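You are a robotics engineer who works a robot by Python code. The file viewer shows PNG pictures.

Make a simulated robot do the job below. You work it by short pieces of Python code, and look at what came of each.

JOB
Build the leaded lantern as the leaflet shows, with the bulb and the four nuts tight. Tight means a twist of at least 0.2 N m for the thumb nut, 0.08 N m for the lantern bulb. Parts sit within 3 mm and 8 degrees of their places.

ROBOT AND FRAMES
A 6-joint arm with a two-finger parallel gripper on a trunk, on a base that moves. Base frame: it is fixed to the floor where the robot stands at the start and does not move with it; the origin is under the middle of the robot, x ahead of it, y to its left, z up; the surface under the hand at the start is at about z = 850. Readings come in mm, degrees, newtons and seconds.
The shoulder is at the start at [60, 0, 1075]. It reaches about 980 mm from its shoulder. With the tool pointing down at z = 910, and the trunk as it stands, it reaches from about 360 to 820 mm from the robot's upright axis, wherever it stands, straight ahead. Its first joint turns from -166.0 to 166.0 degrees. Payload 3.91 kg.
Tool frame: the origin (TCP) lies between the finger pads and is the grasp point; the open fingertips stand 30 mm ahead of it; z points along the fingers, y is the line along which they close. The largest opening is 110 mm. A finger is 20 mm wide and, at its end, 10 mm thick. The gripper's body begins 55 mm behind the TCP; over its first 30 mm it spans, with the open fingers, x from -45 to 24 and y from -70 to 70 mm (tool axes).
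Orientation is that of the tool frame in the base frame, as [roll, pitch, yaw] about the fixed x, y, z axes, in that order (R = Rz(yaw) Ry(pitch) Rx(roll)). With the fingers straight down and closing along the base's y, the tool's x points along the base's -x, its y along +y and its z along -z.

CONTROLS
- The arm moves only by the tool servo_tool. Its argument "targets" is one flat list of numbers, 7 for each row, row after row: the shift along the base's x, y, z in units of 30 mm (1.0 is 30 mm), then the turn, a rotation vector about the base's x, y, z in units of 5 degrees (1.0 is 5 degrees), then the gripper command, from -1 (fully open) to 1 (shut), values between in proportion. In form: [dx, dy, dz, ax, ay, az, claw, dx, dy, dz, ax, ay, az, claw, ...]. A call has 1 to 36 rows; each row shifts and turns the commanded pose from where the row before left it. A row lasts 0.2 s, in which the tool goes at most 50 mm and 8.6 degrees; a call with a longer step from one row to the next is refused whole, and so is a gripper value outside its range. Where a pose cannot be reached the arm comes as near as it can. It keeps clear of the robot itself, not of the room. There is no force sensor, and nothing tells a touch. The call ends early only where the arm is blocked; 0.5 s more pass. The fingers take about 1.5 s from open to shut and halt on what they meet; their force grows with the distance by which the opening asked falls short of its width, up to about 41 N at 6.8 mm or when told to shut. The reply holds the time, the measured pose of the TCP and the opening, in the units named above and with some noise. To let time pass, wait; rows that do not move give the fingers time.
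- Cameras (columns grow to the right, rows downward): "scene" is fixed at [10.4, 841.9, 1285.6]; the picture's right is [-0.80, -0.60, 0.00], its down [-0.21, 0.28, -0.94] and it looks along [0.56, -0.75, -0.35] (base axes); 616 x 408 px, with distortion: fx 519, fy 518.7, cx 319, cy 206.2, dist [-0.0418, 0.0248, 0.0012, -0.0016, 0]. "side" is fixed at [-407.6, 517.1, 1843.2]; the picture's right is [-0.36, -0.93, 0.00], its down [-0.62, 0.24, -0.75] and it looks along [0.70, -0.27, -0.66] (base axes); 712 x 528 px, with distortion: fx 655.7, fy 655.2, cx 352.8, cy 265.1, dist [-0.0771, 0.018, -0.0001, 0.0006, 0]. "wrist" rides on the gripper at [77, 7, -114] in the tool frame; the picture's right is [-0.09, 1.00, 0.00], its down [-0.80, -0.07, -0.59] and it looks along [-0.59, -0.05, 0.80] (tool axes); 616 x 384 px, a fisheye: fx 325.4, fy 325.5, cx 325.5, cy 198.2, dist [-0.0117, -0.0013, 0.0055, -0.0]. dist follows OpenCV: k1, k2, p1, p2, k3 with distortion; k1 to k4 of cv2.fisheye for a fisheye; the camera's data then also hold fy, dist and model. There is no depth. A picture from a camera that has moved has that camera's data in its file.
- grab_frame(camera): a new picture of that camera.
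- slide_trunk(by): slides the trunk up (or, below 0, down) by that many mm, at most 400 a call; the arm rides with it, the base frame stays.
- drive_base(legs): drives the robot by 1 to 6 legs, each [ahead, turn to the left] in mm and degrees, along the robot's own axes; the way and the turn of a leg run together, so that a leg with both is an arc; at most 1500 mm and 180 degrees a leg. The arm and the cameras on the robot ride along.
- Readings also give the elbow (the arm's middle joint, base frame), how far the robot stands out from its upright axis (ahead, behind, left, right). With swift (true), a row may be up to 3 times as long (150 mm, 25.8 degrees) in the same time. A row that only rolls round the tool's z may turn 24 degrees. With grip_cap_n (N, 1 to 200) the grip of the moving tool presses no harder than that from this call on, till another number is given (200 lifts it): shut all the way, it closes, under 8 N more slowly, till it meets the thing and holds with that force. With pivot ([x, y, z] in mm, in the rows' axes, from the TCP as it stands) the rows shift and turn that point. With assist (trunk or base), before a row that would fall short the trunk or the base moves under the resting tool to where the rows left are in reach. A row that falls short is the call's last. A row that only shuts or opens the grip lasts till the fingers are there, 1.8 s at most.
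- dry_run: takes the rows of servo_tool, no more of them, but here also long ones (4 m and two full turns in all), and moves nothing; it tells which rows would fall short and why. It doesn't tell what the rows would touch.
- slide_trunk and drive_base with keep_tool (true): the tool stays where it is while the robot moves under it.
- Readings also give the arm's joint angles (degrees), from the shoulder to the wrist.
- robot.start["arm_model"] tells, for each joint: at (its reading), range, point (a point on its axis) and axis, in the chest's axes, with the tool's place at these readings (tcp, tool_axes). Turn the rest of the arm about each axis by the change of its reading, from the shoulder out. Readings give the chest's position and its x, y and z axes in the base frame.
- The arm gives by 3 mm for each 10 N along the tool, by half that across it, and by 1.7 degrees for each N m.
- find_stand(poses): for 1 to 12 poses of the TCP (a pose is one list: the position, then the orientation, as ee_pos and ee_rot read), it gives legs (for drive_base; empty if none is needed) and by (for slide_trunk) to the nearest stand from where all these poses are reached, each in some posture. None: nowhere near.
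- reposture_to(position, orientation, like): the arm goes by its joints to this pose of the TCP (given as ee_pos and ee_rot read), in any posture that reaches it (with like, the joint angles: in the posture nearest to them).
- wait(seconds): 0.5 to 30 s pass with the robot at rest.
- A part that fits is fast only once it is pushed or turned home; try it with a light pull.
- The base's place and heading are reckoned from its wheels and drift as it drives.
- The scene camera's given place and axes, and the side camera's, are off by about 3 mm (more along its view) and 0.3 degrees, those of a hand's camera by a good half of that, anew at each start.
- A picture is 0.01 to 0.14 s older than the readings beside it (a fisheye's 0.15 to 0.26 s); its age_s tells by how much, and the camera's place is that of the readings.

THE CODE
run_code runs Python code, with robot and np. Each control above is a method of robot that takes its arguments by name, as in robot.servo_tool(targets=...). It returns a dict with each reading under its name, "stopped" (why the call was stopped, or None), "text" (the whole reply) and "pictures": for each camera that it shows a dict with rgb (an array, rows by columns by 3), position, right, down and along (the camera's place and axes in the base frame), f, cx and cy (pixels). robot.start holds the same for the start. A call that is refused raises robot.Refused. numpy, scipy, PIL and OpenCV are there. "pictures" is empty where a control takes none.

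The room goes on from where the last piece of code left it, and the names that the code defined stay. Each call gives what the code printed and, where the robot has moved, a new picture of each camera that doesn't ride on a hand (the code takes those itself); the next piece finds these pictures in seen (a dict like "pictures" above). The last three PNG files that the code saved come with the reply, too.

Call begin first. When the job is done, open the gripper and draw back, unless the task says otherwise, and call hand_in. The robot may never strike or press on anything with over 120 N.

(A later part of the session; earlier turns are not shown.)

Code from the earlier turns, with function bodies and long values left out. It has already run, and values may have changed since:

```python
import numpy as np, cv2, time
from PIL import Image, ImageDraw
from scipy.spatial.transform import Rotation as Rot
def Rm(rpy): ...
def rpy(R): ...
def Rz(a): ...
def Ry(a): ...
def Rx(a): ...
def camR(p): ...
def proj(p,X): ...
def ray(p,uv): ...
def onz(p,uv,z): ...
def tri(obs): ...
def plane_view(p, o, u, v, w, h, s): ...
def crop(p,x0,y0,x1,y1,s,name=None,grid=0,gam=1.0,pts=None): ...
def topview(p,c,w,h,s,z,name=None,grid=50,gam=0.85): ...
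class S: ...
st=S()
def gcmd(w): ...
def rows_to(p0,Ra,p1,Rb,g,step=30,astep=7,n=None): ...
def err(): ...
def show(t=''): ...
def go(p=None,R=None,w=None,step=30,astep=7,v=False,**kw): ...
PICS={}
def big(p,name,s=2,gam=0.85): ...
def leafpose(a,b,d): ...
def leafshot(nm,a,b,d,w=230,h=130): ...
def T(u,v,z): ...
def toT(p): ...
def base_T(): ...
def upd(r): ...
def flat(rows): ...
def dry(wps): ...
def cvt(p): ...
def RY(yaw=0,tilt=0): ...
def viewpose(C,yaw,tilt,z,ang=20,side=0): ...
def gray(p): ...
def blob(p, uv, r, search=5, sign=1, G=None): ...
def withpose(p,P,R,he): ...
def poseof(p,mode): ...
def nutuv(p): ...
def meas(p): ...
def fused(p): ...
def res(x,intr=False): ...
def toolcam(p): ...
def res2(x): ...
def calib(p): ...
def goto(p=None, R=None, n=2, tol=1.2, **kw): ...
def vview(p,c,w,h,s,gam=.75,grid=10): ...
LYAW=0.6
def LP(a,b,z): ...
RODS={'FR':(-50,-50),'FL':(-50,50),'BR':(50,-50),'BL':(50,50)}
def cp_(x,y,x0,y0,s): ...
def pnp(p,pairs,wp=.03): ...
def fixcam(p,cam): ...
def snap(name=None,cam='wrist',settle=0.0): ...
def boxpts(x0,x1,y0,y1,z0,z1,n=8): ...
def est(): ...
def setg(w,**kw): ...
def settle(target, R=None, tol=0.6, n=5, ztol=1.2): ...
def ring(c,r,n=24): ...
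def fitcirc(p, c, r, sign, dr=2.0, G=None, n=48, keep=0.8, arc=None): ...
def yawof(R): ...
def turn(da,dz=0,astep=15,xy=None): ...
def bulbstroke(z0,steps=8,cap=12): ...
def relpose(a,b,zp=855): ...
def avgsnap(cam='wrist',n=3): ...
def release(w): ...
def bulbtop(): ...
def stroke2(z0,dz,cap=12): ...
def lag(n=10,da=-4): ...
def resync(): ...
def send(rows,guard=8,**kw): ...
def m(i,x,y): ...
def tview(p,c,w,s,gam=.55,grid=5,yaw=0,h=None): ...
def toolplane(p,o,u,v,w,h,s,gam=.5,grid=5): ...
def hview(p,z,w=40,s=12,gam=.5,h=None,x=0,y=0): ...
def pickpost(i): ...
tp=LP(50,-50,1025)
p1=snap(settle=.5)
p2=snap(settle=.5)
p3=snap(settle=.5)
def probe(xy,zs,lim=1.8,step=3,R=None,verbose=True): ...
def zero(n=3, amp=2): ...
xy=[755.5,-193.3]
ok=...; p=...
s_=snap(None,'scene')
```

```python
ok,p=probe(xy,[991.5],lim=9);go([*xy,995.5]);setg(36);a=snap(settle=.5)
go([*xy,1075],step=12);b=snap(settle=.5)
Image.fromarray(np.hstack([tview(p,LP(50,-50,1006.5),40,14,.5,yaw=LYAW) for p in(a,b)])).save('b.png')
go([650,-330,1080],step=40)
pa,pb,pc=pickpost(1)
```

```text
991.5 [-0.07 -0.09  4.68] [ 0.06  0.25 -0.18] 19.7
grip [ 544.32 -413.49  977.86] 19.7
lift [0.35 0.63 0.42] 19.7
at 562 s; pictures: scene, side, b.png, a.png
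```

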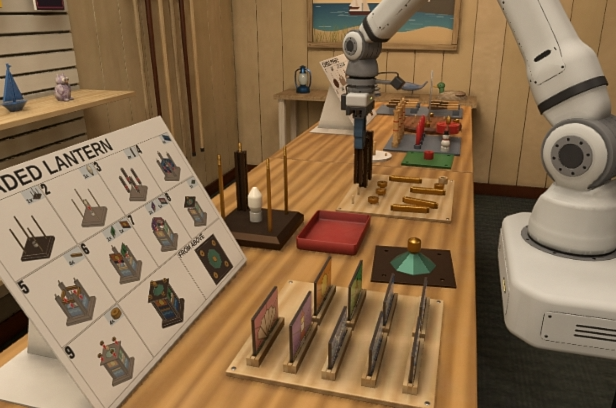

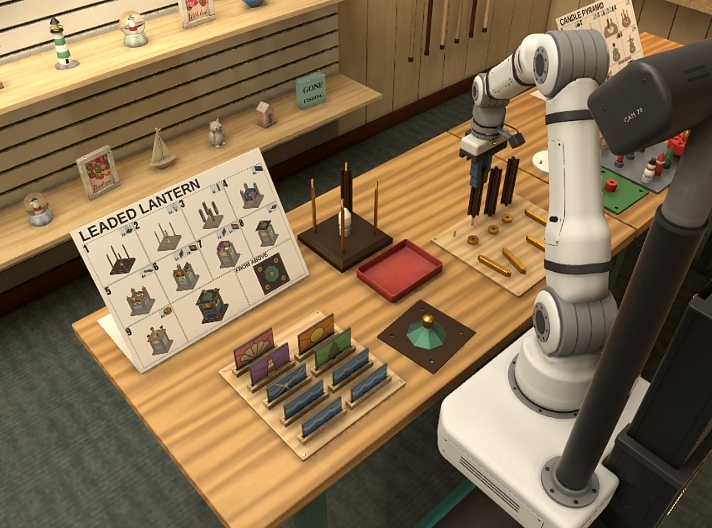

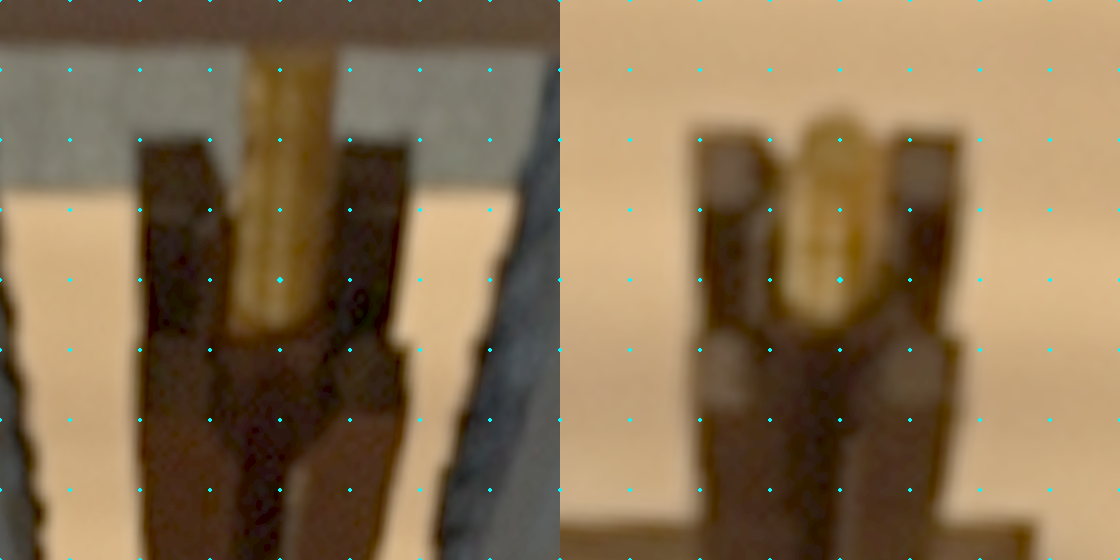

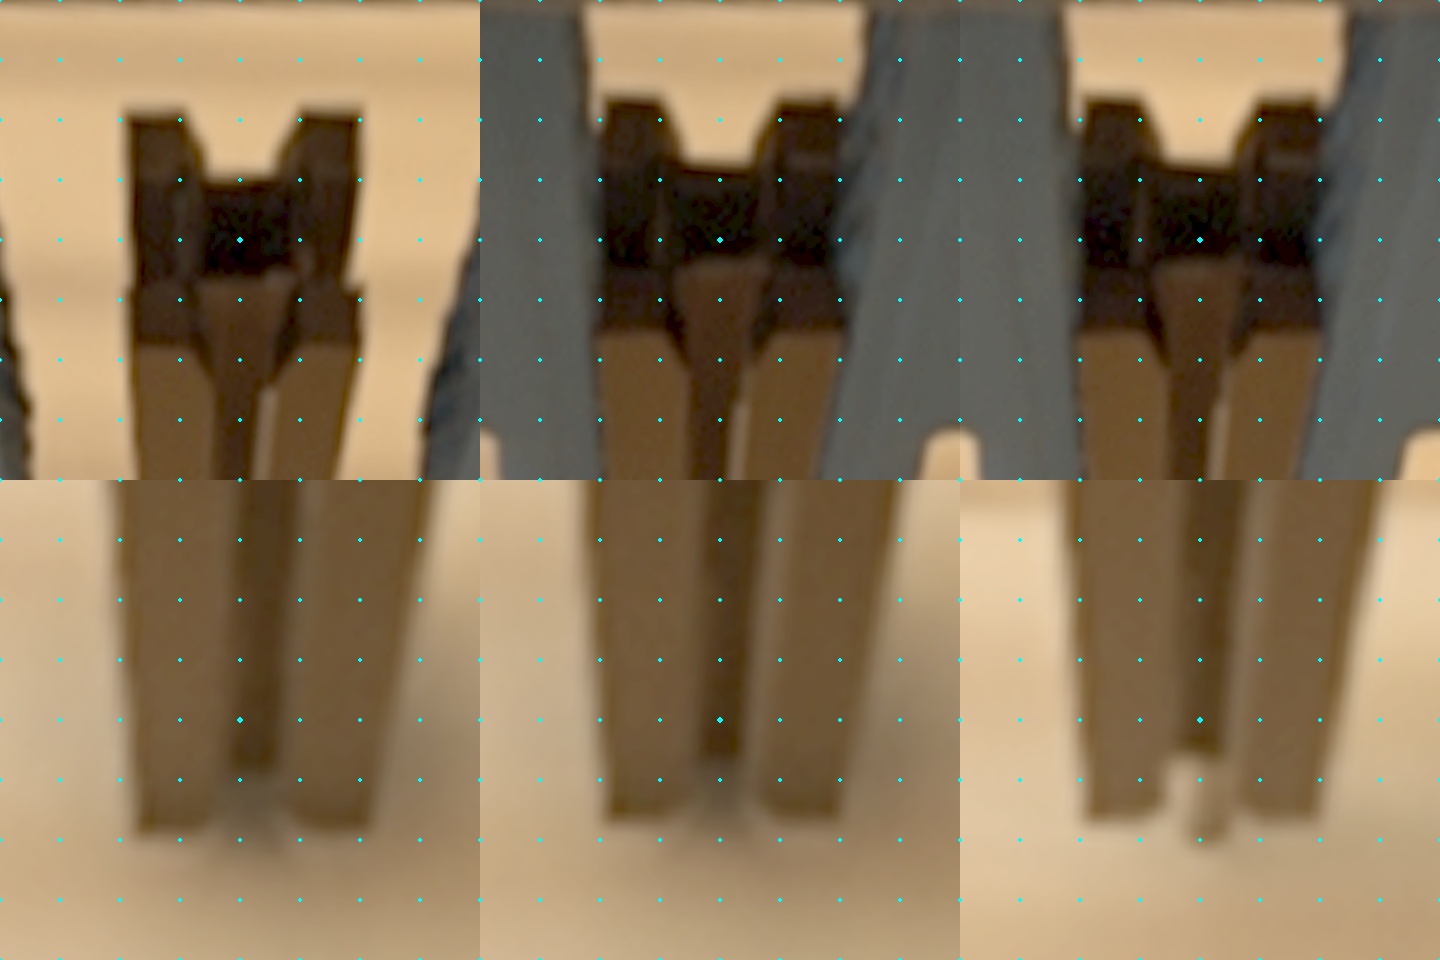

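```python
def tipfit(p,tp,rad=2.2):
    uv=proj(p,tp)[0];r=rad*325/np.linalg.norm(tp-p['position'])
    g=p['rgb'][...,:2].astype(float).mean(2)-.5*p['rgb'][...,2]
    d=cv2.GaussianBlur(g,(0,0),r*.5)-cv2.GaussianBlur(g,(0,0),r*1.1)
    xs=np.arange(-3,3.01,.1);X,Y=np.meshgrid(uv[0]+xs,uv[1]+xs);v=cv2.remap(d.astype(np.float32),X.astype(np.float32),Y.astype(np.float32),cv2.INTER_CUBIC)
    j,i=np.unravel_index(v.argmax(),v.shape);return onz(p,[X[j,i],Y[j,i]],tp[2])[0],v.max()
print([tipfit(p,LP(50,-50,1025)) for p in(p1,p3)])
TIP={'BR':np.array([755.8,-193.4,1025])}
def hoverpost(k):
    go(st.cp+[0,0,25],step=8);go([st.cp[0],st.cp[1],1190],step=30)
    tp=LP(*RODS[k],1025);ps=[]
    for d in[(0,0,168),(0,25,145),(0,-25,145),(18,0,140)]:
        goto(tp+d,RY(LYAW),step=35);ps.append(snap(settle=.5))
    f=[tipfit(p,tp) for p in ps];print(tp,f);TIP[k]=np.mean([x for x,_ in f],0)
    Image.fromarray(np.hstack([tview(p,x,24,16,.7) for p,(x,_) in zip(ps,f)])).save('a.png')
    return ps
ps=hoverpost('BL');print(TIP)
Image.fromarray(np.hstack([hview(ps[0],-10.6),hview(ps[0],120.4)])).save('b.png')
```

```text
[(array([ 755.81, -192.9 , 1025.  ]), np.float32(25.274664)), (array([ 755.92, -194.07, 1025.  ]), np.float32(25.8522))]
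[ 754.87  -94.08 1025.  ] [(array([ 757.95,  -91.62, 1025.  ]), np.float32(7.6380405)), (array([ 754.77,  -94.24, 1025.  ]), np.float32(25.23969)), (array([ 754.69,  -94.15, 1025.  ]), np.float32(31.887455)), (array([ 757.21,  -96.68, 1025.  ]), np.float32(4.1329846))]
{'BR': array([ 755.8, -193.4, 1025. ]), 'BL': array([ 756.16,  -94.17, 1025.  ])}
at 571 s; pictures: scene, side, a.png, b.png
```

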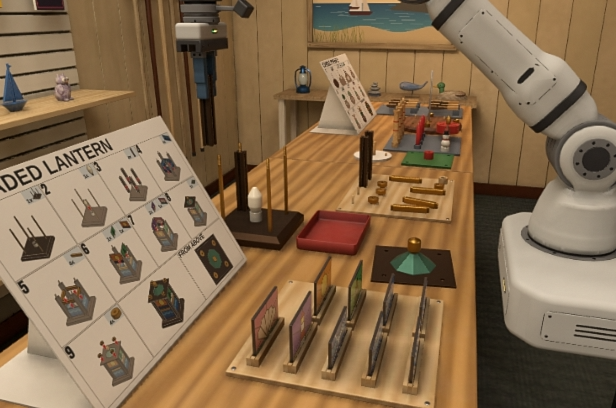

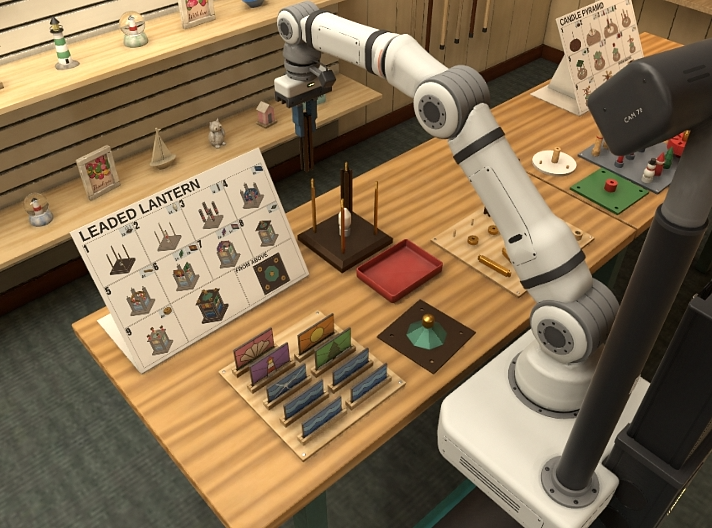

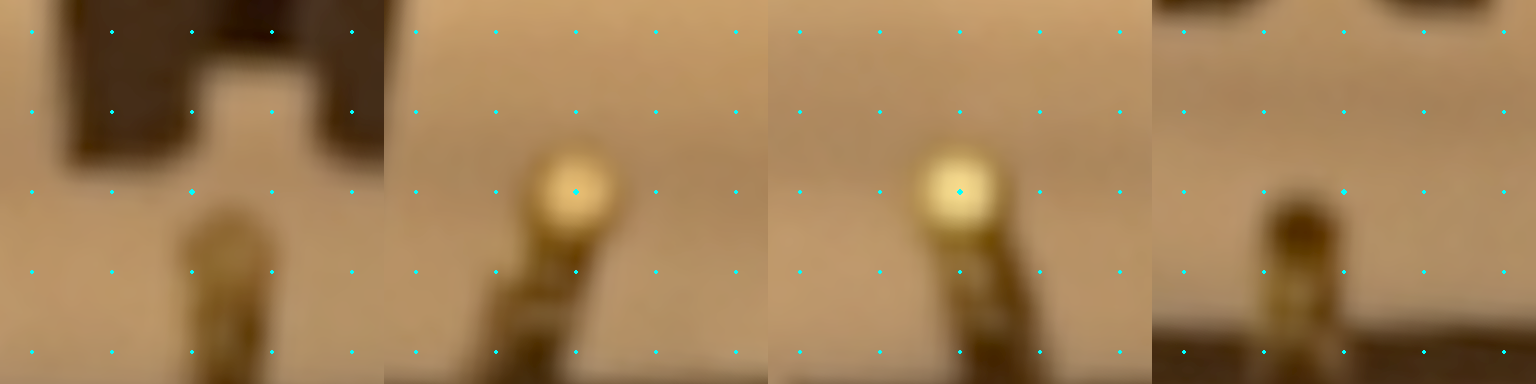

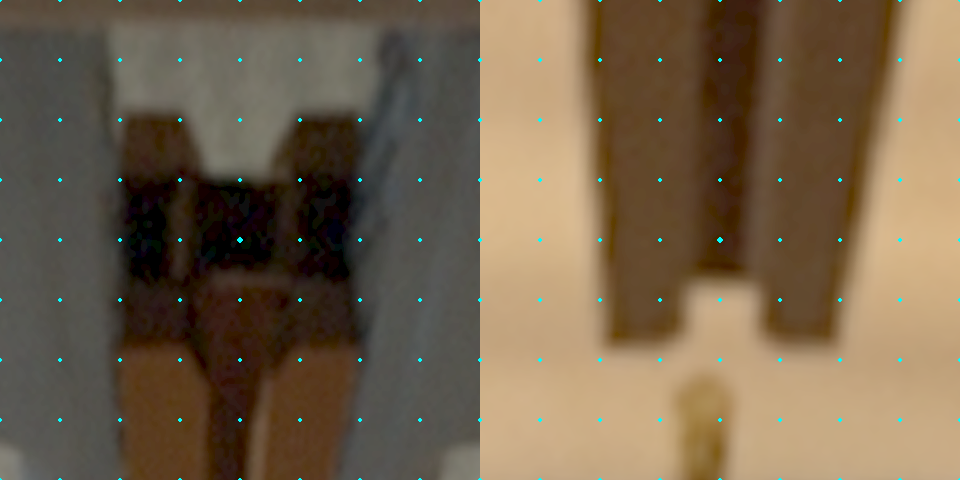

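```python
def placepost(k,tip,off):
    xy=[tip[0]+off[0],tip[1]-off[1]]
    go([*xy,1162]);go([*xy,1150]);print(zero(4))
    ok,p=probe(xy,[1146,1143,1140,1137,1133,1128,1124,1120],lim=2.2)
    if not ok: print('caught at',p['P']);go([*xy,1152]);return False
    ok,p=probe(xy,[1110,1098,1086,1074,1062,1050,1038,1026,1014,1004,1000],lim=2.5,step=4,verbose=False)
    if not ok: print('stuck at',p['P']);go(st.cp+[0,0,4]);return False
    ok,p=probe(xy,[997,994,992],lim=9);print('seated',p['P'])
    if p['P'][2]>998: return False
    go([*xy,995.5]);setg(36);a=snap(settle=.5);go([*xy,1075],step=12);b=snap(settle=.5)
    Image.fromarray(np.hstack([tview(p,np.r_[tip[:2],1006.5],40,14,.5,yaw=LYAW) for p in(a,b)])).save('b.png')
    return True
TIP['BL']=np.array([754.7,-94.1,1025])
if placepost('BL',TIP['BL'],(-1.0,-.2)):
    go([650,-330,1080],step=40);pa,pb,pc=pickpost(2)
```

```text
(array([ 1.38,  0.43, -0.06]), array([ 0.21,  0.09, -0.25]))
1146 [-0.36  0.75  1.83] [ 0.22  0.09 -0.26] 19.7
1143 [-0.23 -0.49  1.14] [ 0.23  0.08 -0.3 ] 19.7
1140 [-0.88  0.75 -0.19] [ 0.25 -0.1  -0.24] 19.7
1137 [-1.02 -0.14  0.02] [ 0.21  0.18 -0.22] 19.7
1133 [ 0.32  1.47 -0.27] [ 0.09  0.09 -0.19] 19.7
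1128 [-0.49 -0.29  0.34] [ 0.25  0.07 -0.25] 19.7
1124 [-0.05  0.67  0.12] [ 0.06  0.12 -0.2 ] 19.7
1120 [-0.43  0.53  0.82] [ 0.09  0.1  -0.19] 19.7
997 [-1.33  0.72  1.45] [ 0.22  0.06 -0.18] 19.7
994 [-0.92 -0.35  2.9 ] [ 0.03 -0.01 -0.09] 19.7
992 [-0.92 -0.35  4.9 ] [ 0.03 -0.01 -0.09] 19.7
seated [752.78 -94.25 996.9 ]
grip [ 545.02 -478.44  977.89] 19.7
lift [1.03 0.51 0.28] 19.7
at 627 s; pictures: scene, side, b.png, a.png
```

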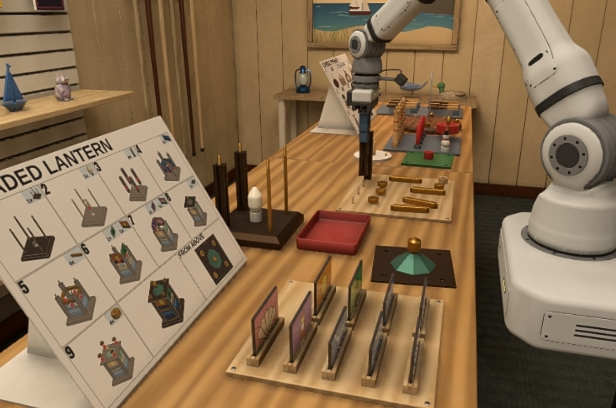

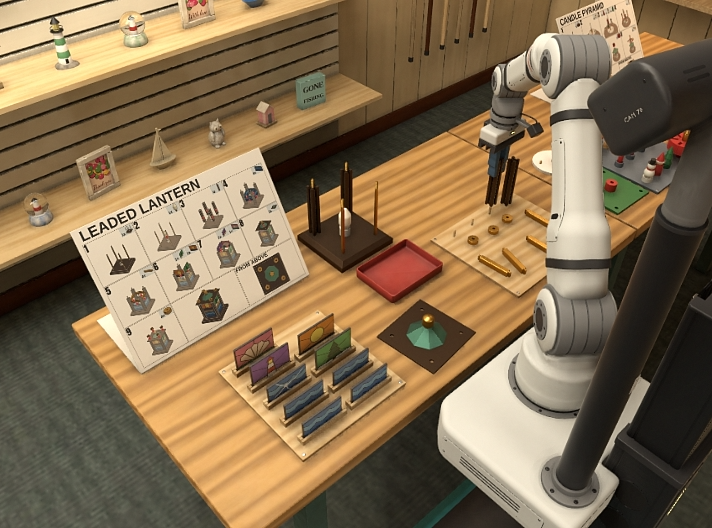

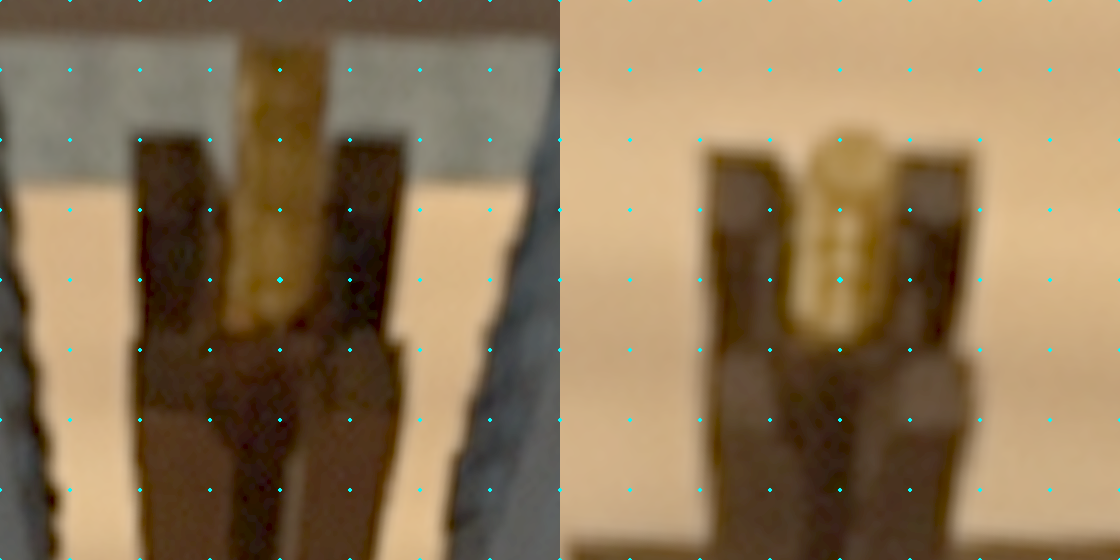

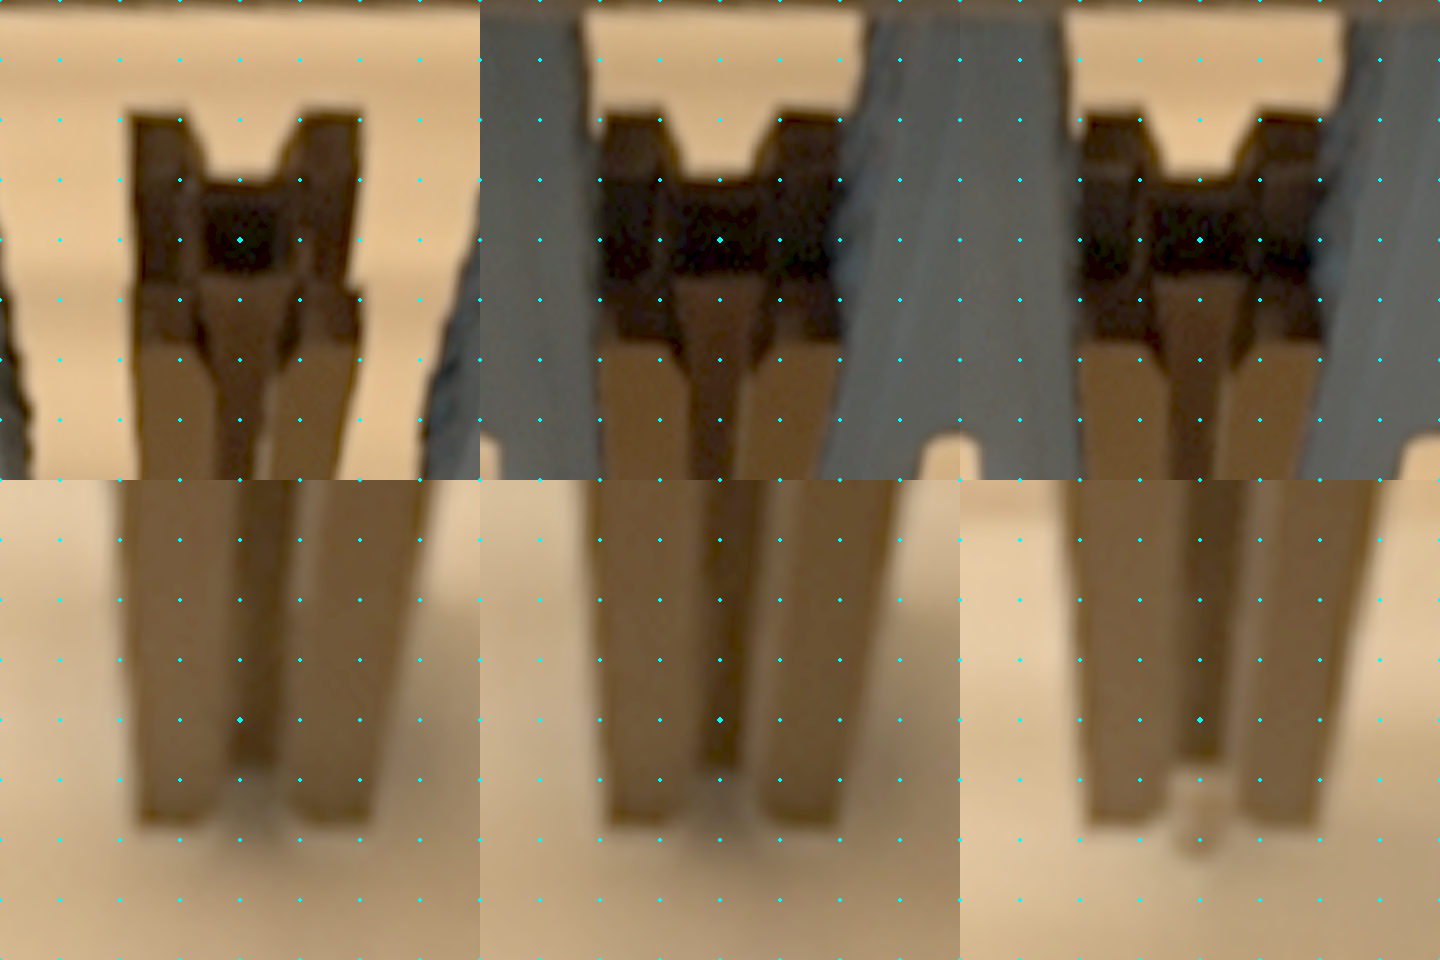

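```python
def hoverpost(k):
    go(st.cp+[0,0,25],step=8);go([st.cp[0],st.cp[1],1190],step=30)
    tp=LP(*RODS[k],1025);ps=[]
    for d in[(0,-25,148),(-10,-30,145),(0,25,145),(-10,30,145)]:
        goto(tp+d,RY(LYAW),step=35);ps.append(snap(settle=.5))
    f=[tipfit(p,tp) for p in ps];print(tp,f);g=[x for x,v in f if v>14]
    Image.fromarray(np.hstack([tview(p,tp,24,16,.7) for p in ps])).save('c.png')
    if len(g)<2: return None
    TIP[k]=np.mean(g,0);return TIP[k] if np.linalg.norm(TIP[k]-tp)<1.5 else None
t=hoverpost('FR');print(t)
if t is not None and placepost('FR',t,(-.7,-.2)):
    go([600,-330,1080],step=40);pa,pb,pc=pickpost(3)
```

```text
[ 655.93 -195.12 1025.  ] [(array([ 656.62, -195.57, 1025.  ]), np.float32(46.624657)), (array([ 656.2 , -195.13, 1025.  ]), np.float32(49.8488)), (array([ 656.03, -194.96, 1025.  ]), np.float32(50.984352)), (array([ 656.13, -194.97, 1025.  ]), np.float32(47.23466))]
[ 656.24 -195.16 1025.  ]
(array([ 0.17, -0.83, -0.2 ]), array([-0.05, -0.03,  0.04]))
1146 [-0.32 -0.67  0.76] [-0.06 -0.01  0.05] 19.7
1143 [ 0.54 -0.44 -0.03] [-0.09 -0.02  0.05] 19.7
1140 [0.22 0.   0.57] [-0.05 -0.02  0.06] 19.7
1137 [ 0.36 -0.24 -0.21] [-0.06  0.01  0.04] 19.7
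1133 [ 1.35 -0.11  0.34] [-0.06  0.09  0.06] 19.7
1128 [ 0.4  -0.44 -0.69] [-0.1   0.07  0.04] 19.7
1124 [ 1.12 -0.12  0.58] [-0.06  0.11  0.  ] 19.7
1120 [-0.57  0.15  0.23] [-0.03 -0.04  0.02] 19.7
997 [0.06 0.69 1.29] [-0.01  0.01  0.07] 19.7
994 [-0.31 -0.1   3.63] [ 0.06 -0.13  0.09] 19.7
992 [-0.21 -0.09  5.67] [ 0.06 -0.11  0.09] 19.7
seated [ 655.33 -195.05  997.67]
grip [ 545.84 -545.29  978.12] 19.7
lift [ 0.   -2.13  0.09] 19.7
at 691 s; pictures: scene, side, c.png, b.png, a.png
```

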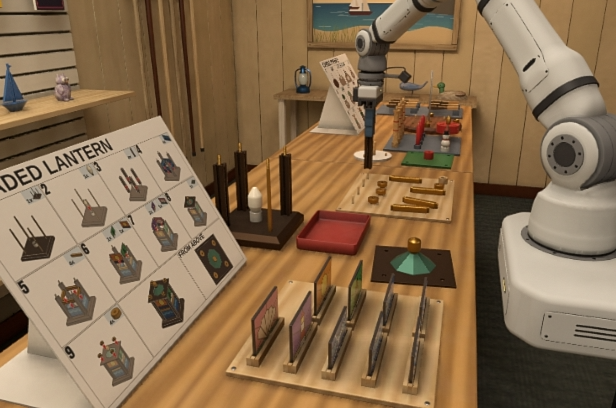

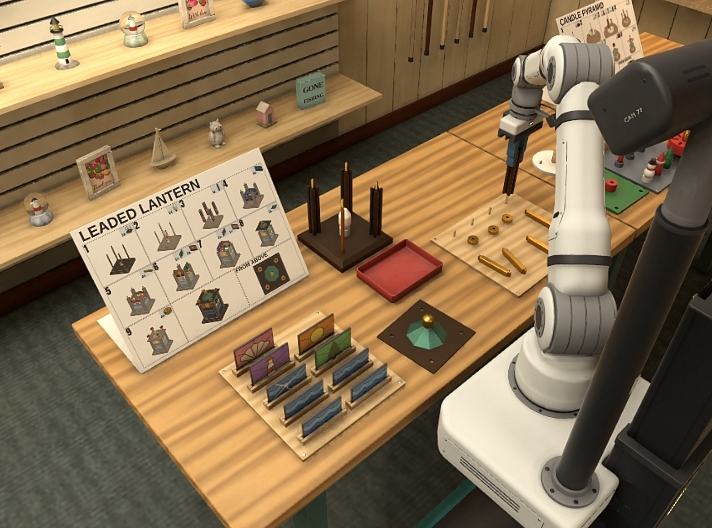

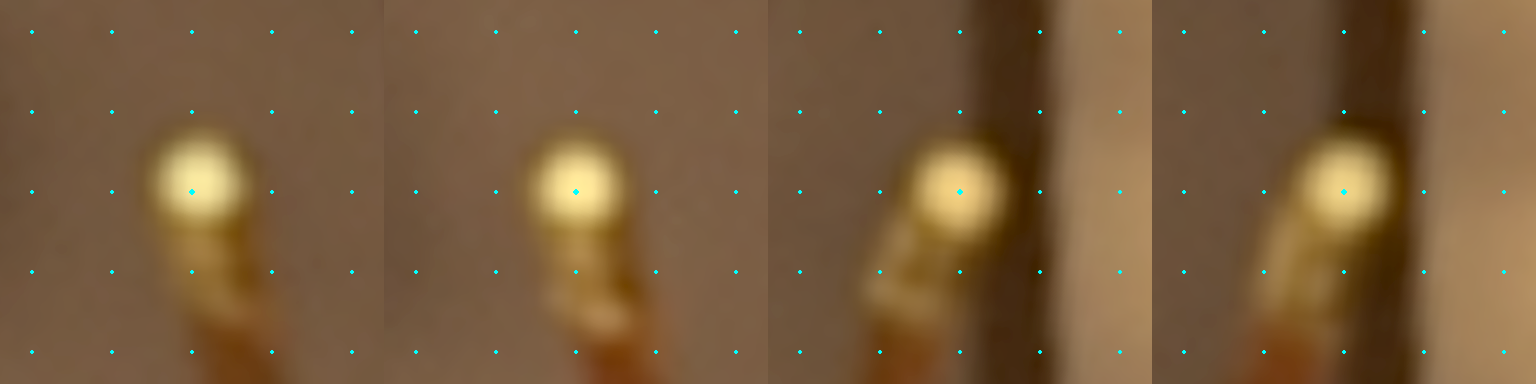

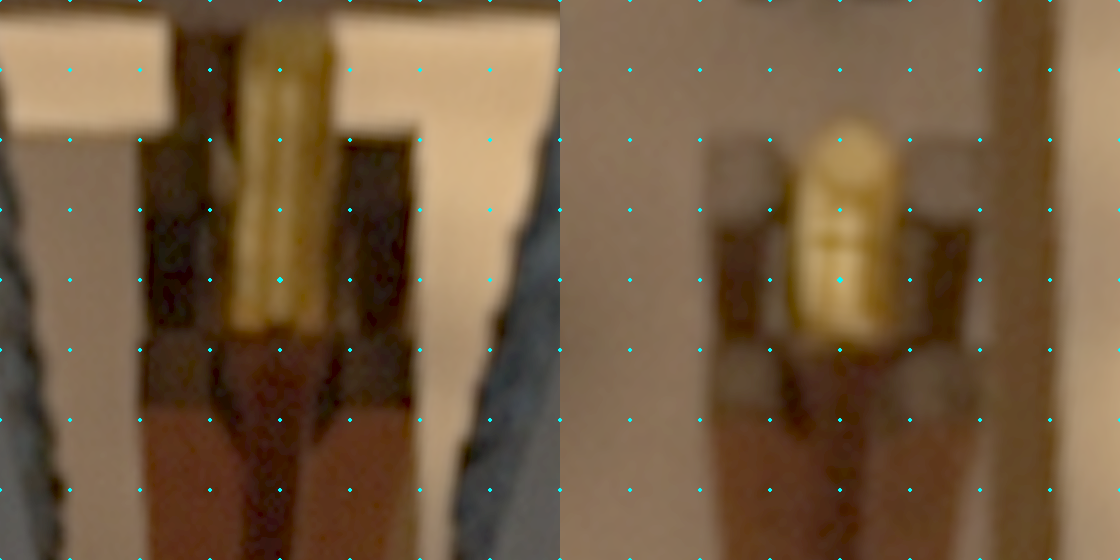

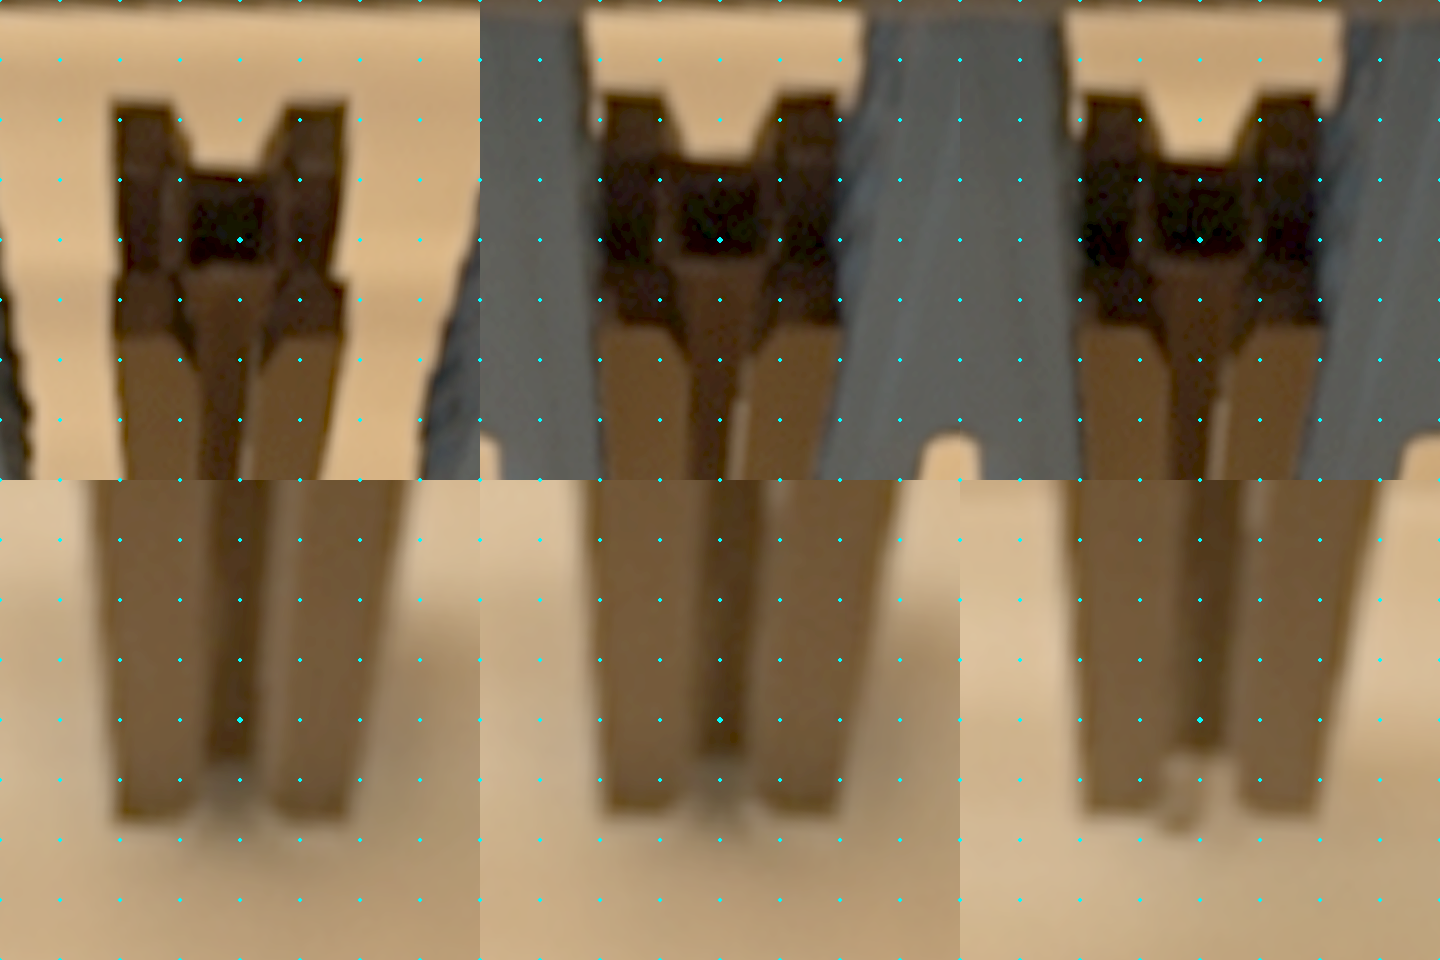

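```python
t=hoverpost('FL');print(t)
if t is not None and placepost('FL',t,(-1.8,-.1)):
    go([560,0,1090],RY(0),w=110,step=40,grip_cap_n=200)
    NV=[]
    for P,yaw,tilt in [((400,170,1030),0,0),((470,170,1030),0,0),((400,60,1000),90,0),((440,250,1000),-90,0)]:
        if yaw==-90: go(R=RY(0))
        goto(P,RY(yaw,tilt));NV.append(snap(settle=.5));show()
    ims=[(255*(p['rgb'][:240,80:560]/255.)**.7).astype(np.uint8) for p in NV]
    Image.fromarray(np.vstack([np.hstack(ims[i:i+2]) for i in range(0,4,2)])).resize((1920,960),Image.BICUBIC).save('a.png')
```

```text
[ 654.88  -95.13 1025.  ] [(array([ 653.31,  -94.14, 1025.  ]), np.float32(48.184055)), (array([ 655.58,  -95.74, 1025.  ]), np.float32(50.93018)), (array([ 655.12,  -94.56, 1025.  ]), np.float32(48.2395)), (array([ 654.89,  -95.9 , 1025.  ]), np.float32(47.11847))]
[ 654.73  -95.09 1025.  ]
(array([0.35, 0.16, 0.25]), array([0.18, 0.06, 0.1 ]))
1146 [-0.77 -0.01 -0.54] [0.16 0.05 0.1 ] 19.7
1143 [ 0.07 -0.71  0.29] [0.21 0.   0.07] 19.7
1140 [-0.2  -1.03 -0.27] [0.22 0.02 0.15] 19.7
1137 [-0.37 -0.18 -0.1 ] [ 0.2  -0.16  0.12] 19.7
1133 [-0.68 -0.21  0.85] [ 0.1  -0.15  0.13] 19.7
1128 [-1.19  0.53  0.1 ] [ 0.11 -0.16  0.13] 19.7
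1124 [-0.7   0.92  1.35] [-0.18 -0.07  0.12] 19.7
1120 [-1.    0.22  0.41] [ 0.13 -0.32  0.13] 19.7
997 [-0.96 -0.44 -0.62] [0.22 0.16 0.11] 19.7
994 [-0.84 -0.37  1.98] [0.15 0.1  0.11] 19.7
992 [-0.93 -0.34  3.98] [0.15 0.09 0.11] 19.7
seated [652.   -95.32 995.98]
 p [ 399.37  170.73 1029.1 ] e [-0.48  0.45 -0.6 ] a [-0.1 -0.3  0.2] w 109.5 q [-44  12   0 121   0  47  45] t 742.7
 p [ 471.06  170.28 1030.  ] e [ 0.69  0.14 -0.22] a [-0.1 -0.3  0.2] w 109.5 q [-38  18   0 112   0  50  39] t 744.2
 p [400.32  59.25 999.1 ] e [ 0.14 -0.47 -0.4 ] a [ 0.1 -0.  -0.2] w 109.5 q [-31   7   0 134   0  39 -58] t 747.7
 p [ 440.16  249.62 1000.7 ] e [-0.07 -0.11  0.73] a [-0.2  0.  -0.2] w 109.5 q [-48  24   0 107   0  48 138] t 754.1
at 754 s; pictures: scene, side, c.png, b.png, a.png
```

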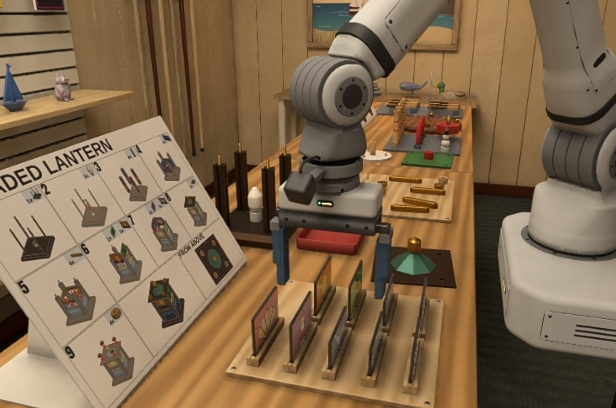

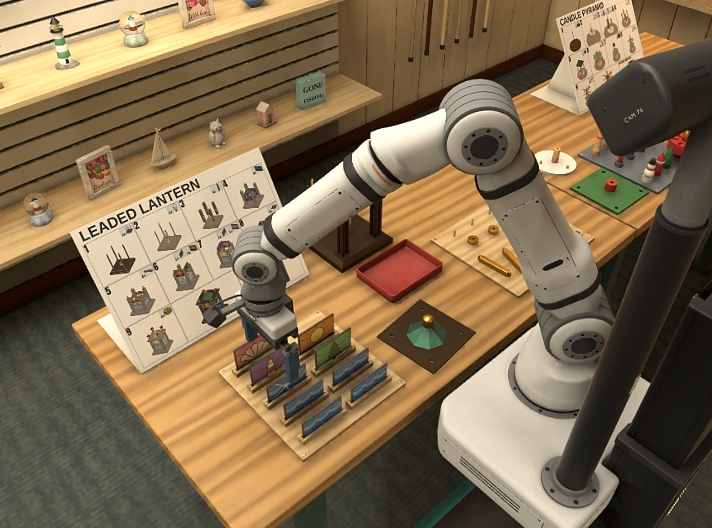

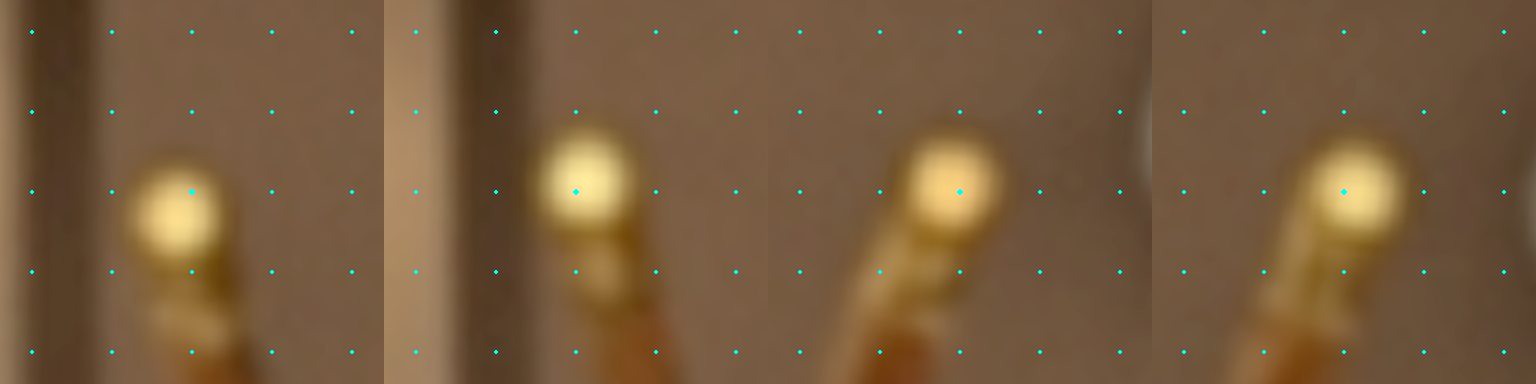

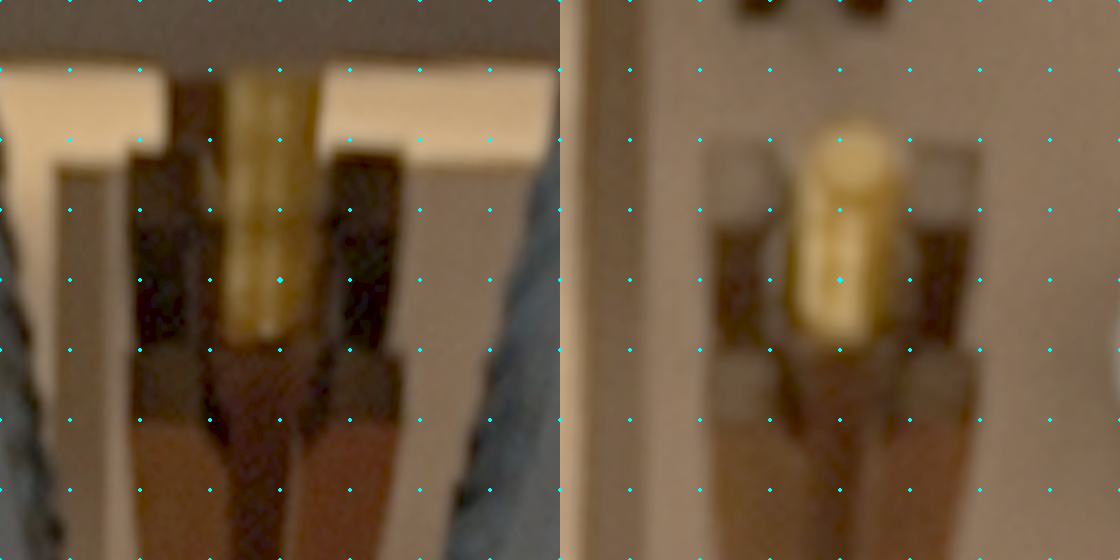

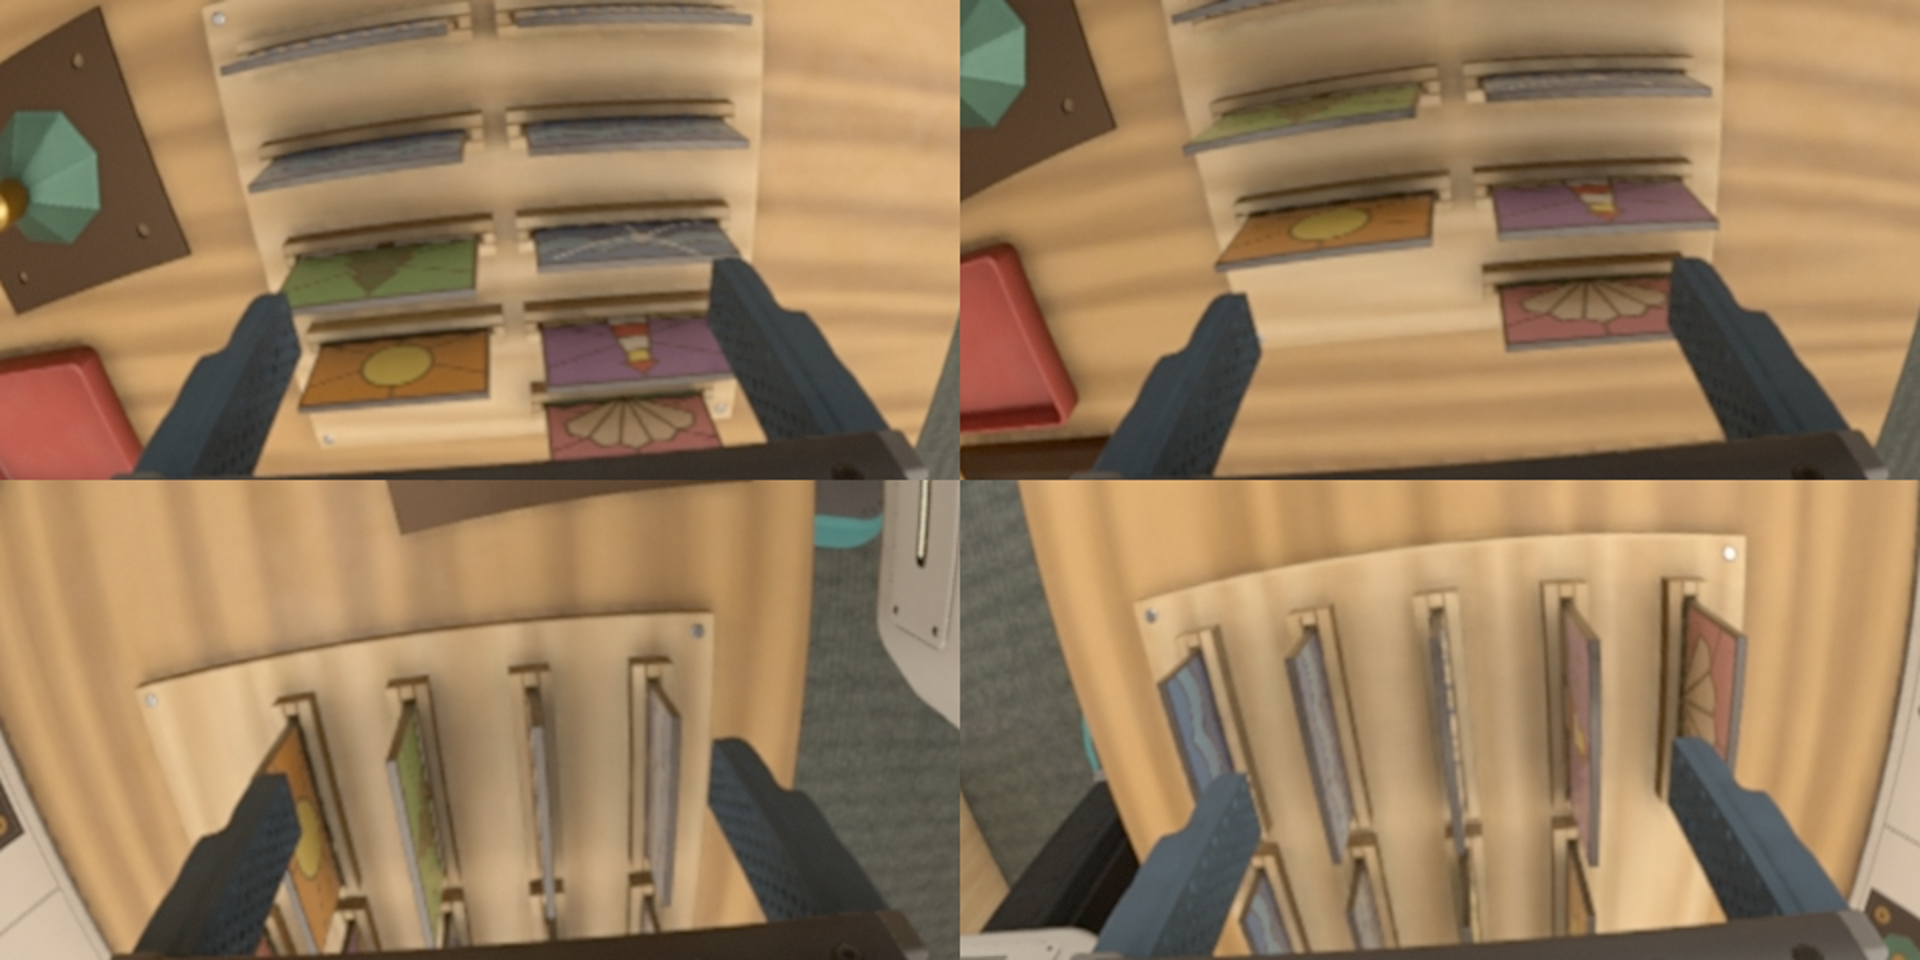

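```python
def m(i,x,y): return (NV[i],np.array([(x-960*(i%2)+.5)/2-.5+80,(y-480*(i//2)+.5)/2-.5]))
F={'b1R_r':[m(0,222,71),m(2,677,714)],'b1R_l':[m(0,447,29),m(2,665,903)],'b2R_r':[m(0,250,190),m(1,1173,19),m(2,536,724)],'b2R_l':[m(0,463,158),m(2,550,918)],
'b1L_l':[m(0,751,20),m(3,1162,683)],'b2L_l':[m(0,748,144),m(3,1290,660)],'b2L_r':[m(0,530,152),m(3,1338,860)],
'tree_r':[m(1,1185,151),m(2,392,763)],'tree_l':[m(0,476,291),m(1,1417,114)],'sun_r':[m(0,301,409),m(1,1216,268)],'sun_l':[m(0,489,396),m(1,1432,242)],
'light_r':[m(0,546,388),m(1,1498,235),m(3,1594,864)],'light_l':[m(1,1718,225),m(3,1595,640)],'shell_l':[m(3,1744,636)]}
for k,o in F.items():
    if len(o)>1: X,r=tri(o);print(k,X,np.array(r).ravel())
print(onz(NV[3],m(3,1744,636)[1],922),onz(NV[1],m(1,1506,349)[1],922))
go([440,250,1030],RY(0))
FV=[]
for P in[(380,175,975),(420,175,975)]:
    t=dry([(P,RY(0,35))]);print(t)
    if t.startswith('every'): go(P,RY(0,35));FV.append(snap(settle=.5))
go([420,175,1030],RY(0))
if FV: Image.fromarray(np.vstack([np.array(crop(p,120,0,540,240,3,None,0,.7)) for p in FV])).save('a.png')
crop(PICS['si3'],215,320,400,450,8,'b.png',0,.8)
```

```text
b1R_r [336.86  70.75 904.31] [-0.3 -0.4 -0.6  0.2]
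b1R_l [335.99 158.19 904.19] [ 0.1  0.1  0.1 -0. ]
b2R_r [387.58  71.27 905.01] [-0.8 -0.3  0.8  0.4  0.1  0.2]
b2R_l [386.23 159.18 906.7 ] [ 0.2  0.4  0.4 -0.2]
b1L_l [334.69 269.38 907.18] [-0.5  0.5 -0.7 -0.3]
b2L_l [384.51 269.83 907.54] [-0.5  0.6 -0.8 -0.4]
b2L_r [386.02 184.23 905.96] [-0.2  0.3 -0.3 -0.2]
tree_r [437.12  72.54 923.39] [-0.  -0.2 -0.2  0. ]
tree_l [437.48 159.15 918.34] [-0.2  0.   0.2 -0. ]
sun_r [487.12  73.61 922.27] [-1.1  0.4  1.2 -0.4]
sun_l [486.   159.98 923.21] [-0.3  0.   0.4 -0. ]
light_r [485.91 184.59 921.48] [-0.4  0.8  0.   0.  -0.8 -0.7]
light_l [484.91 271.36 922.63] [-0.1  0.3 -0.4 -0.1]
[[536.25 272.16 922.  ]] [[536.93 185.36 922.  ]]
every row is in reach
every row is in reach
at 762 s; pictures: scene, side, a.png, b.png
```

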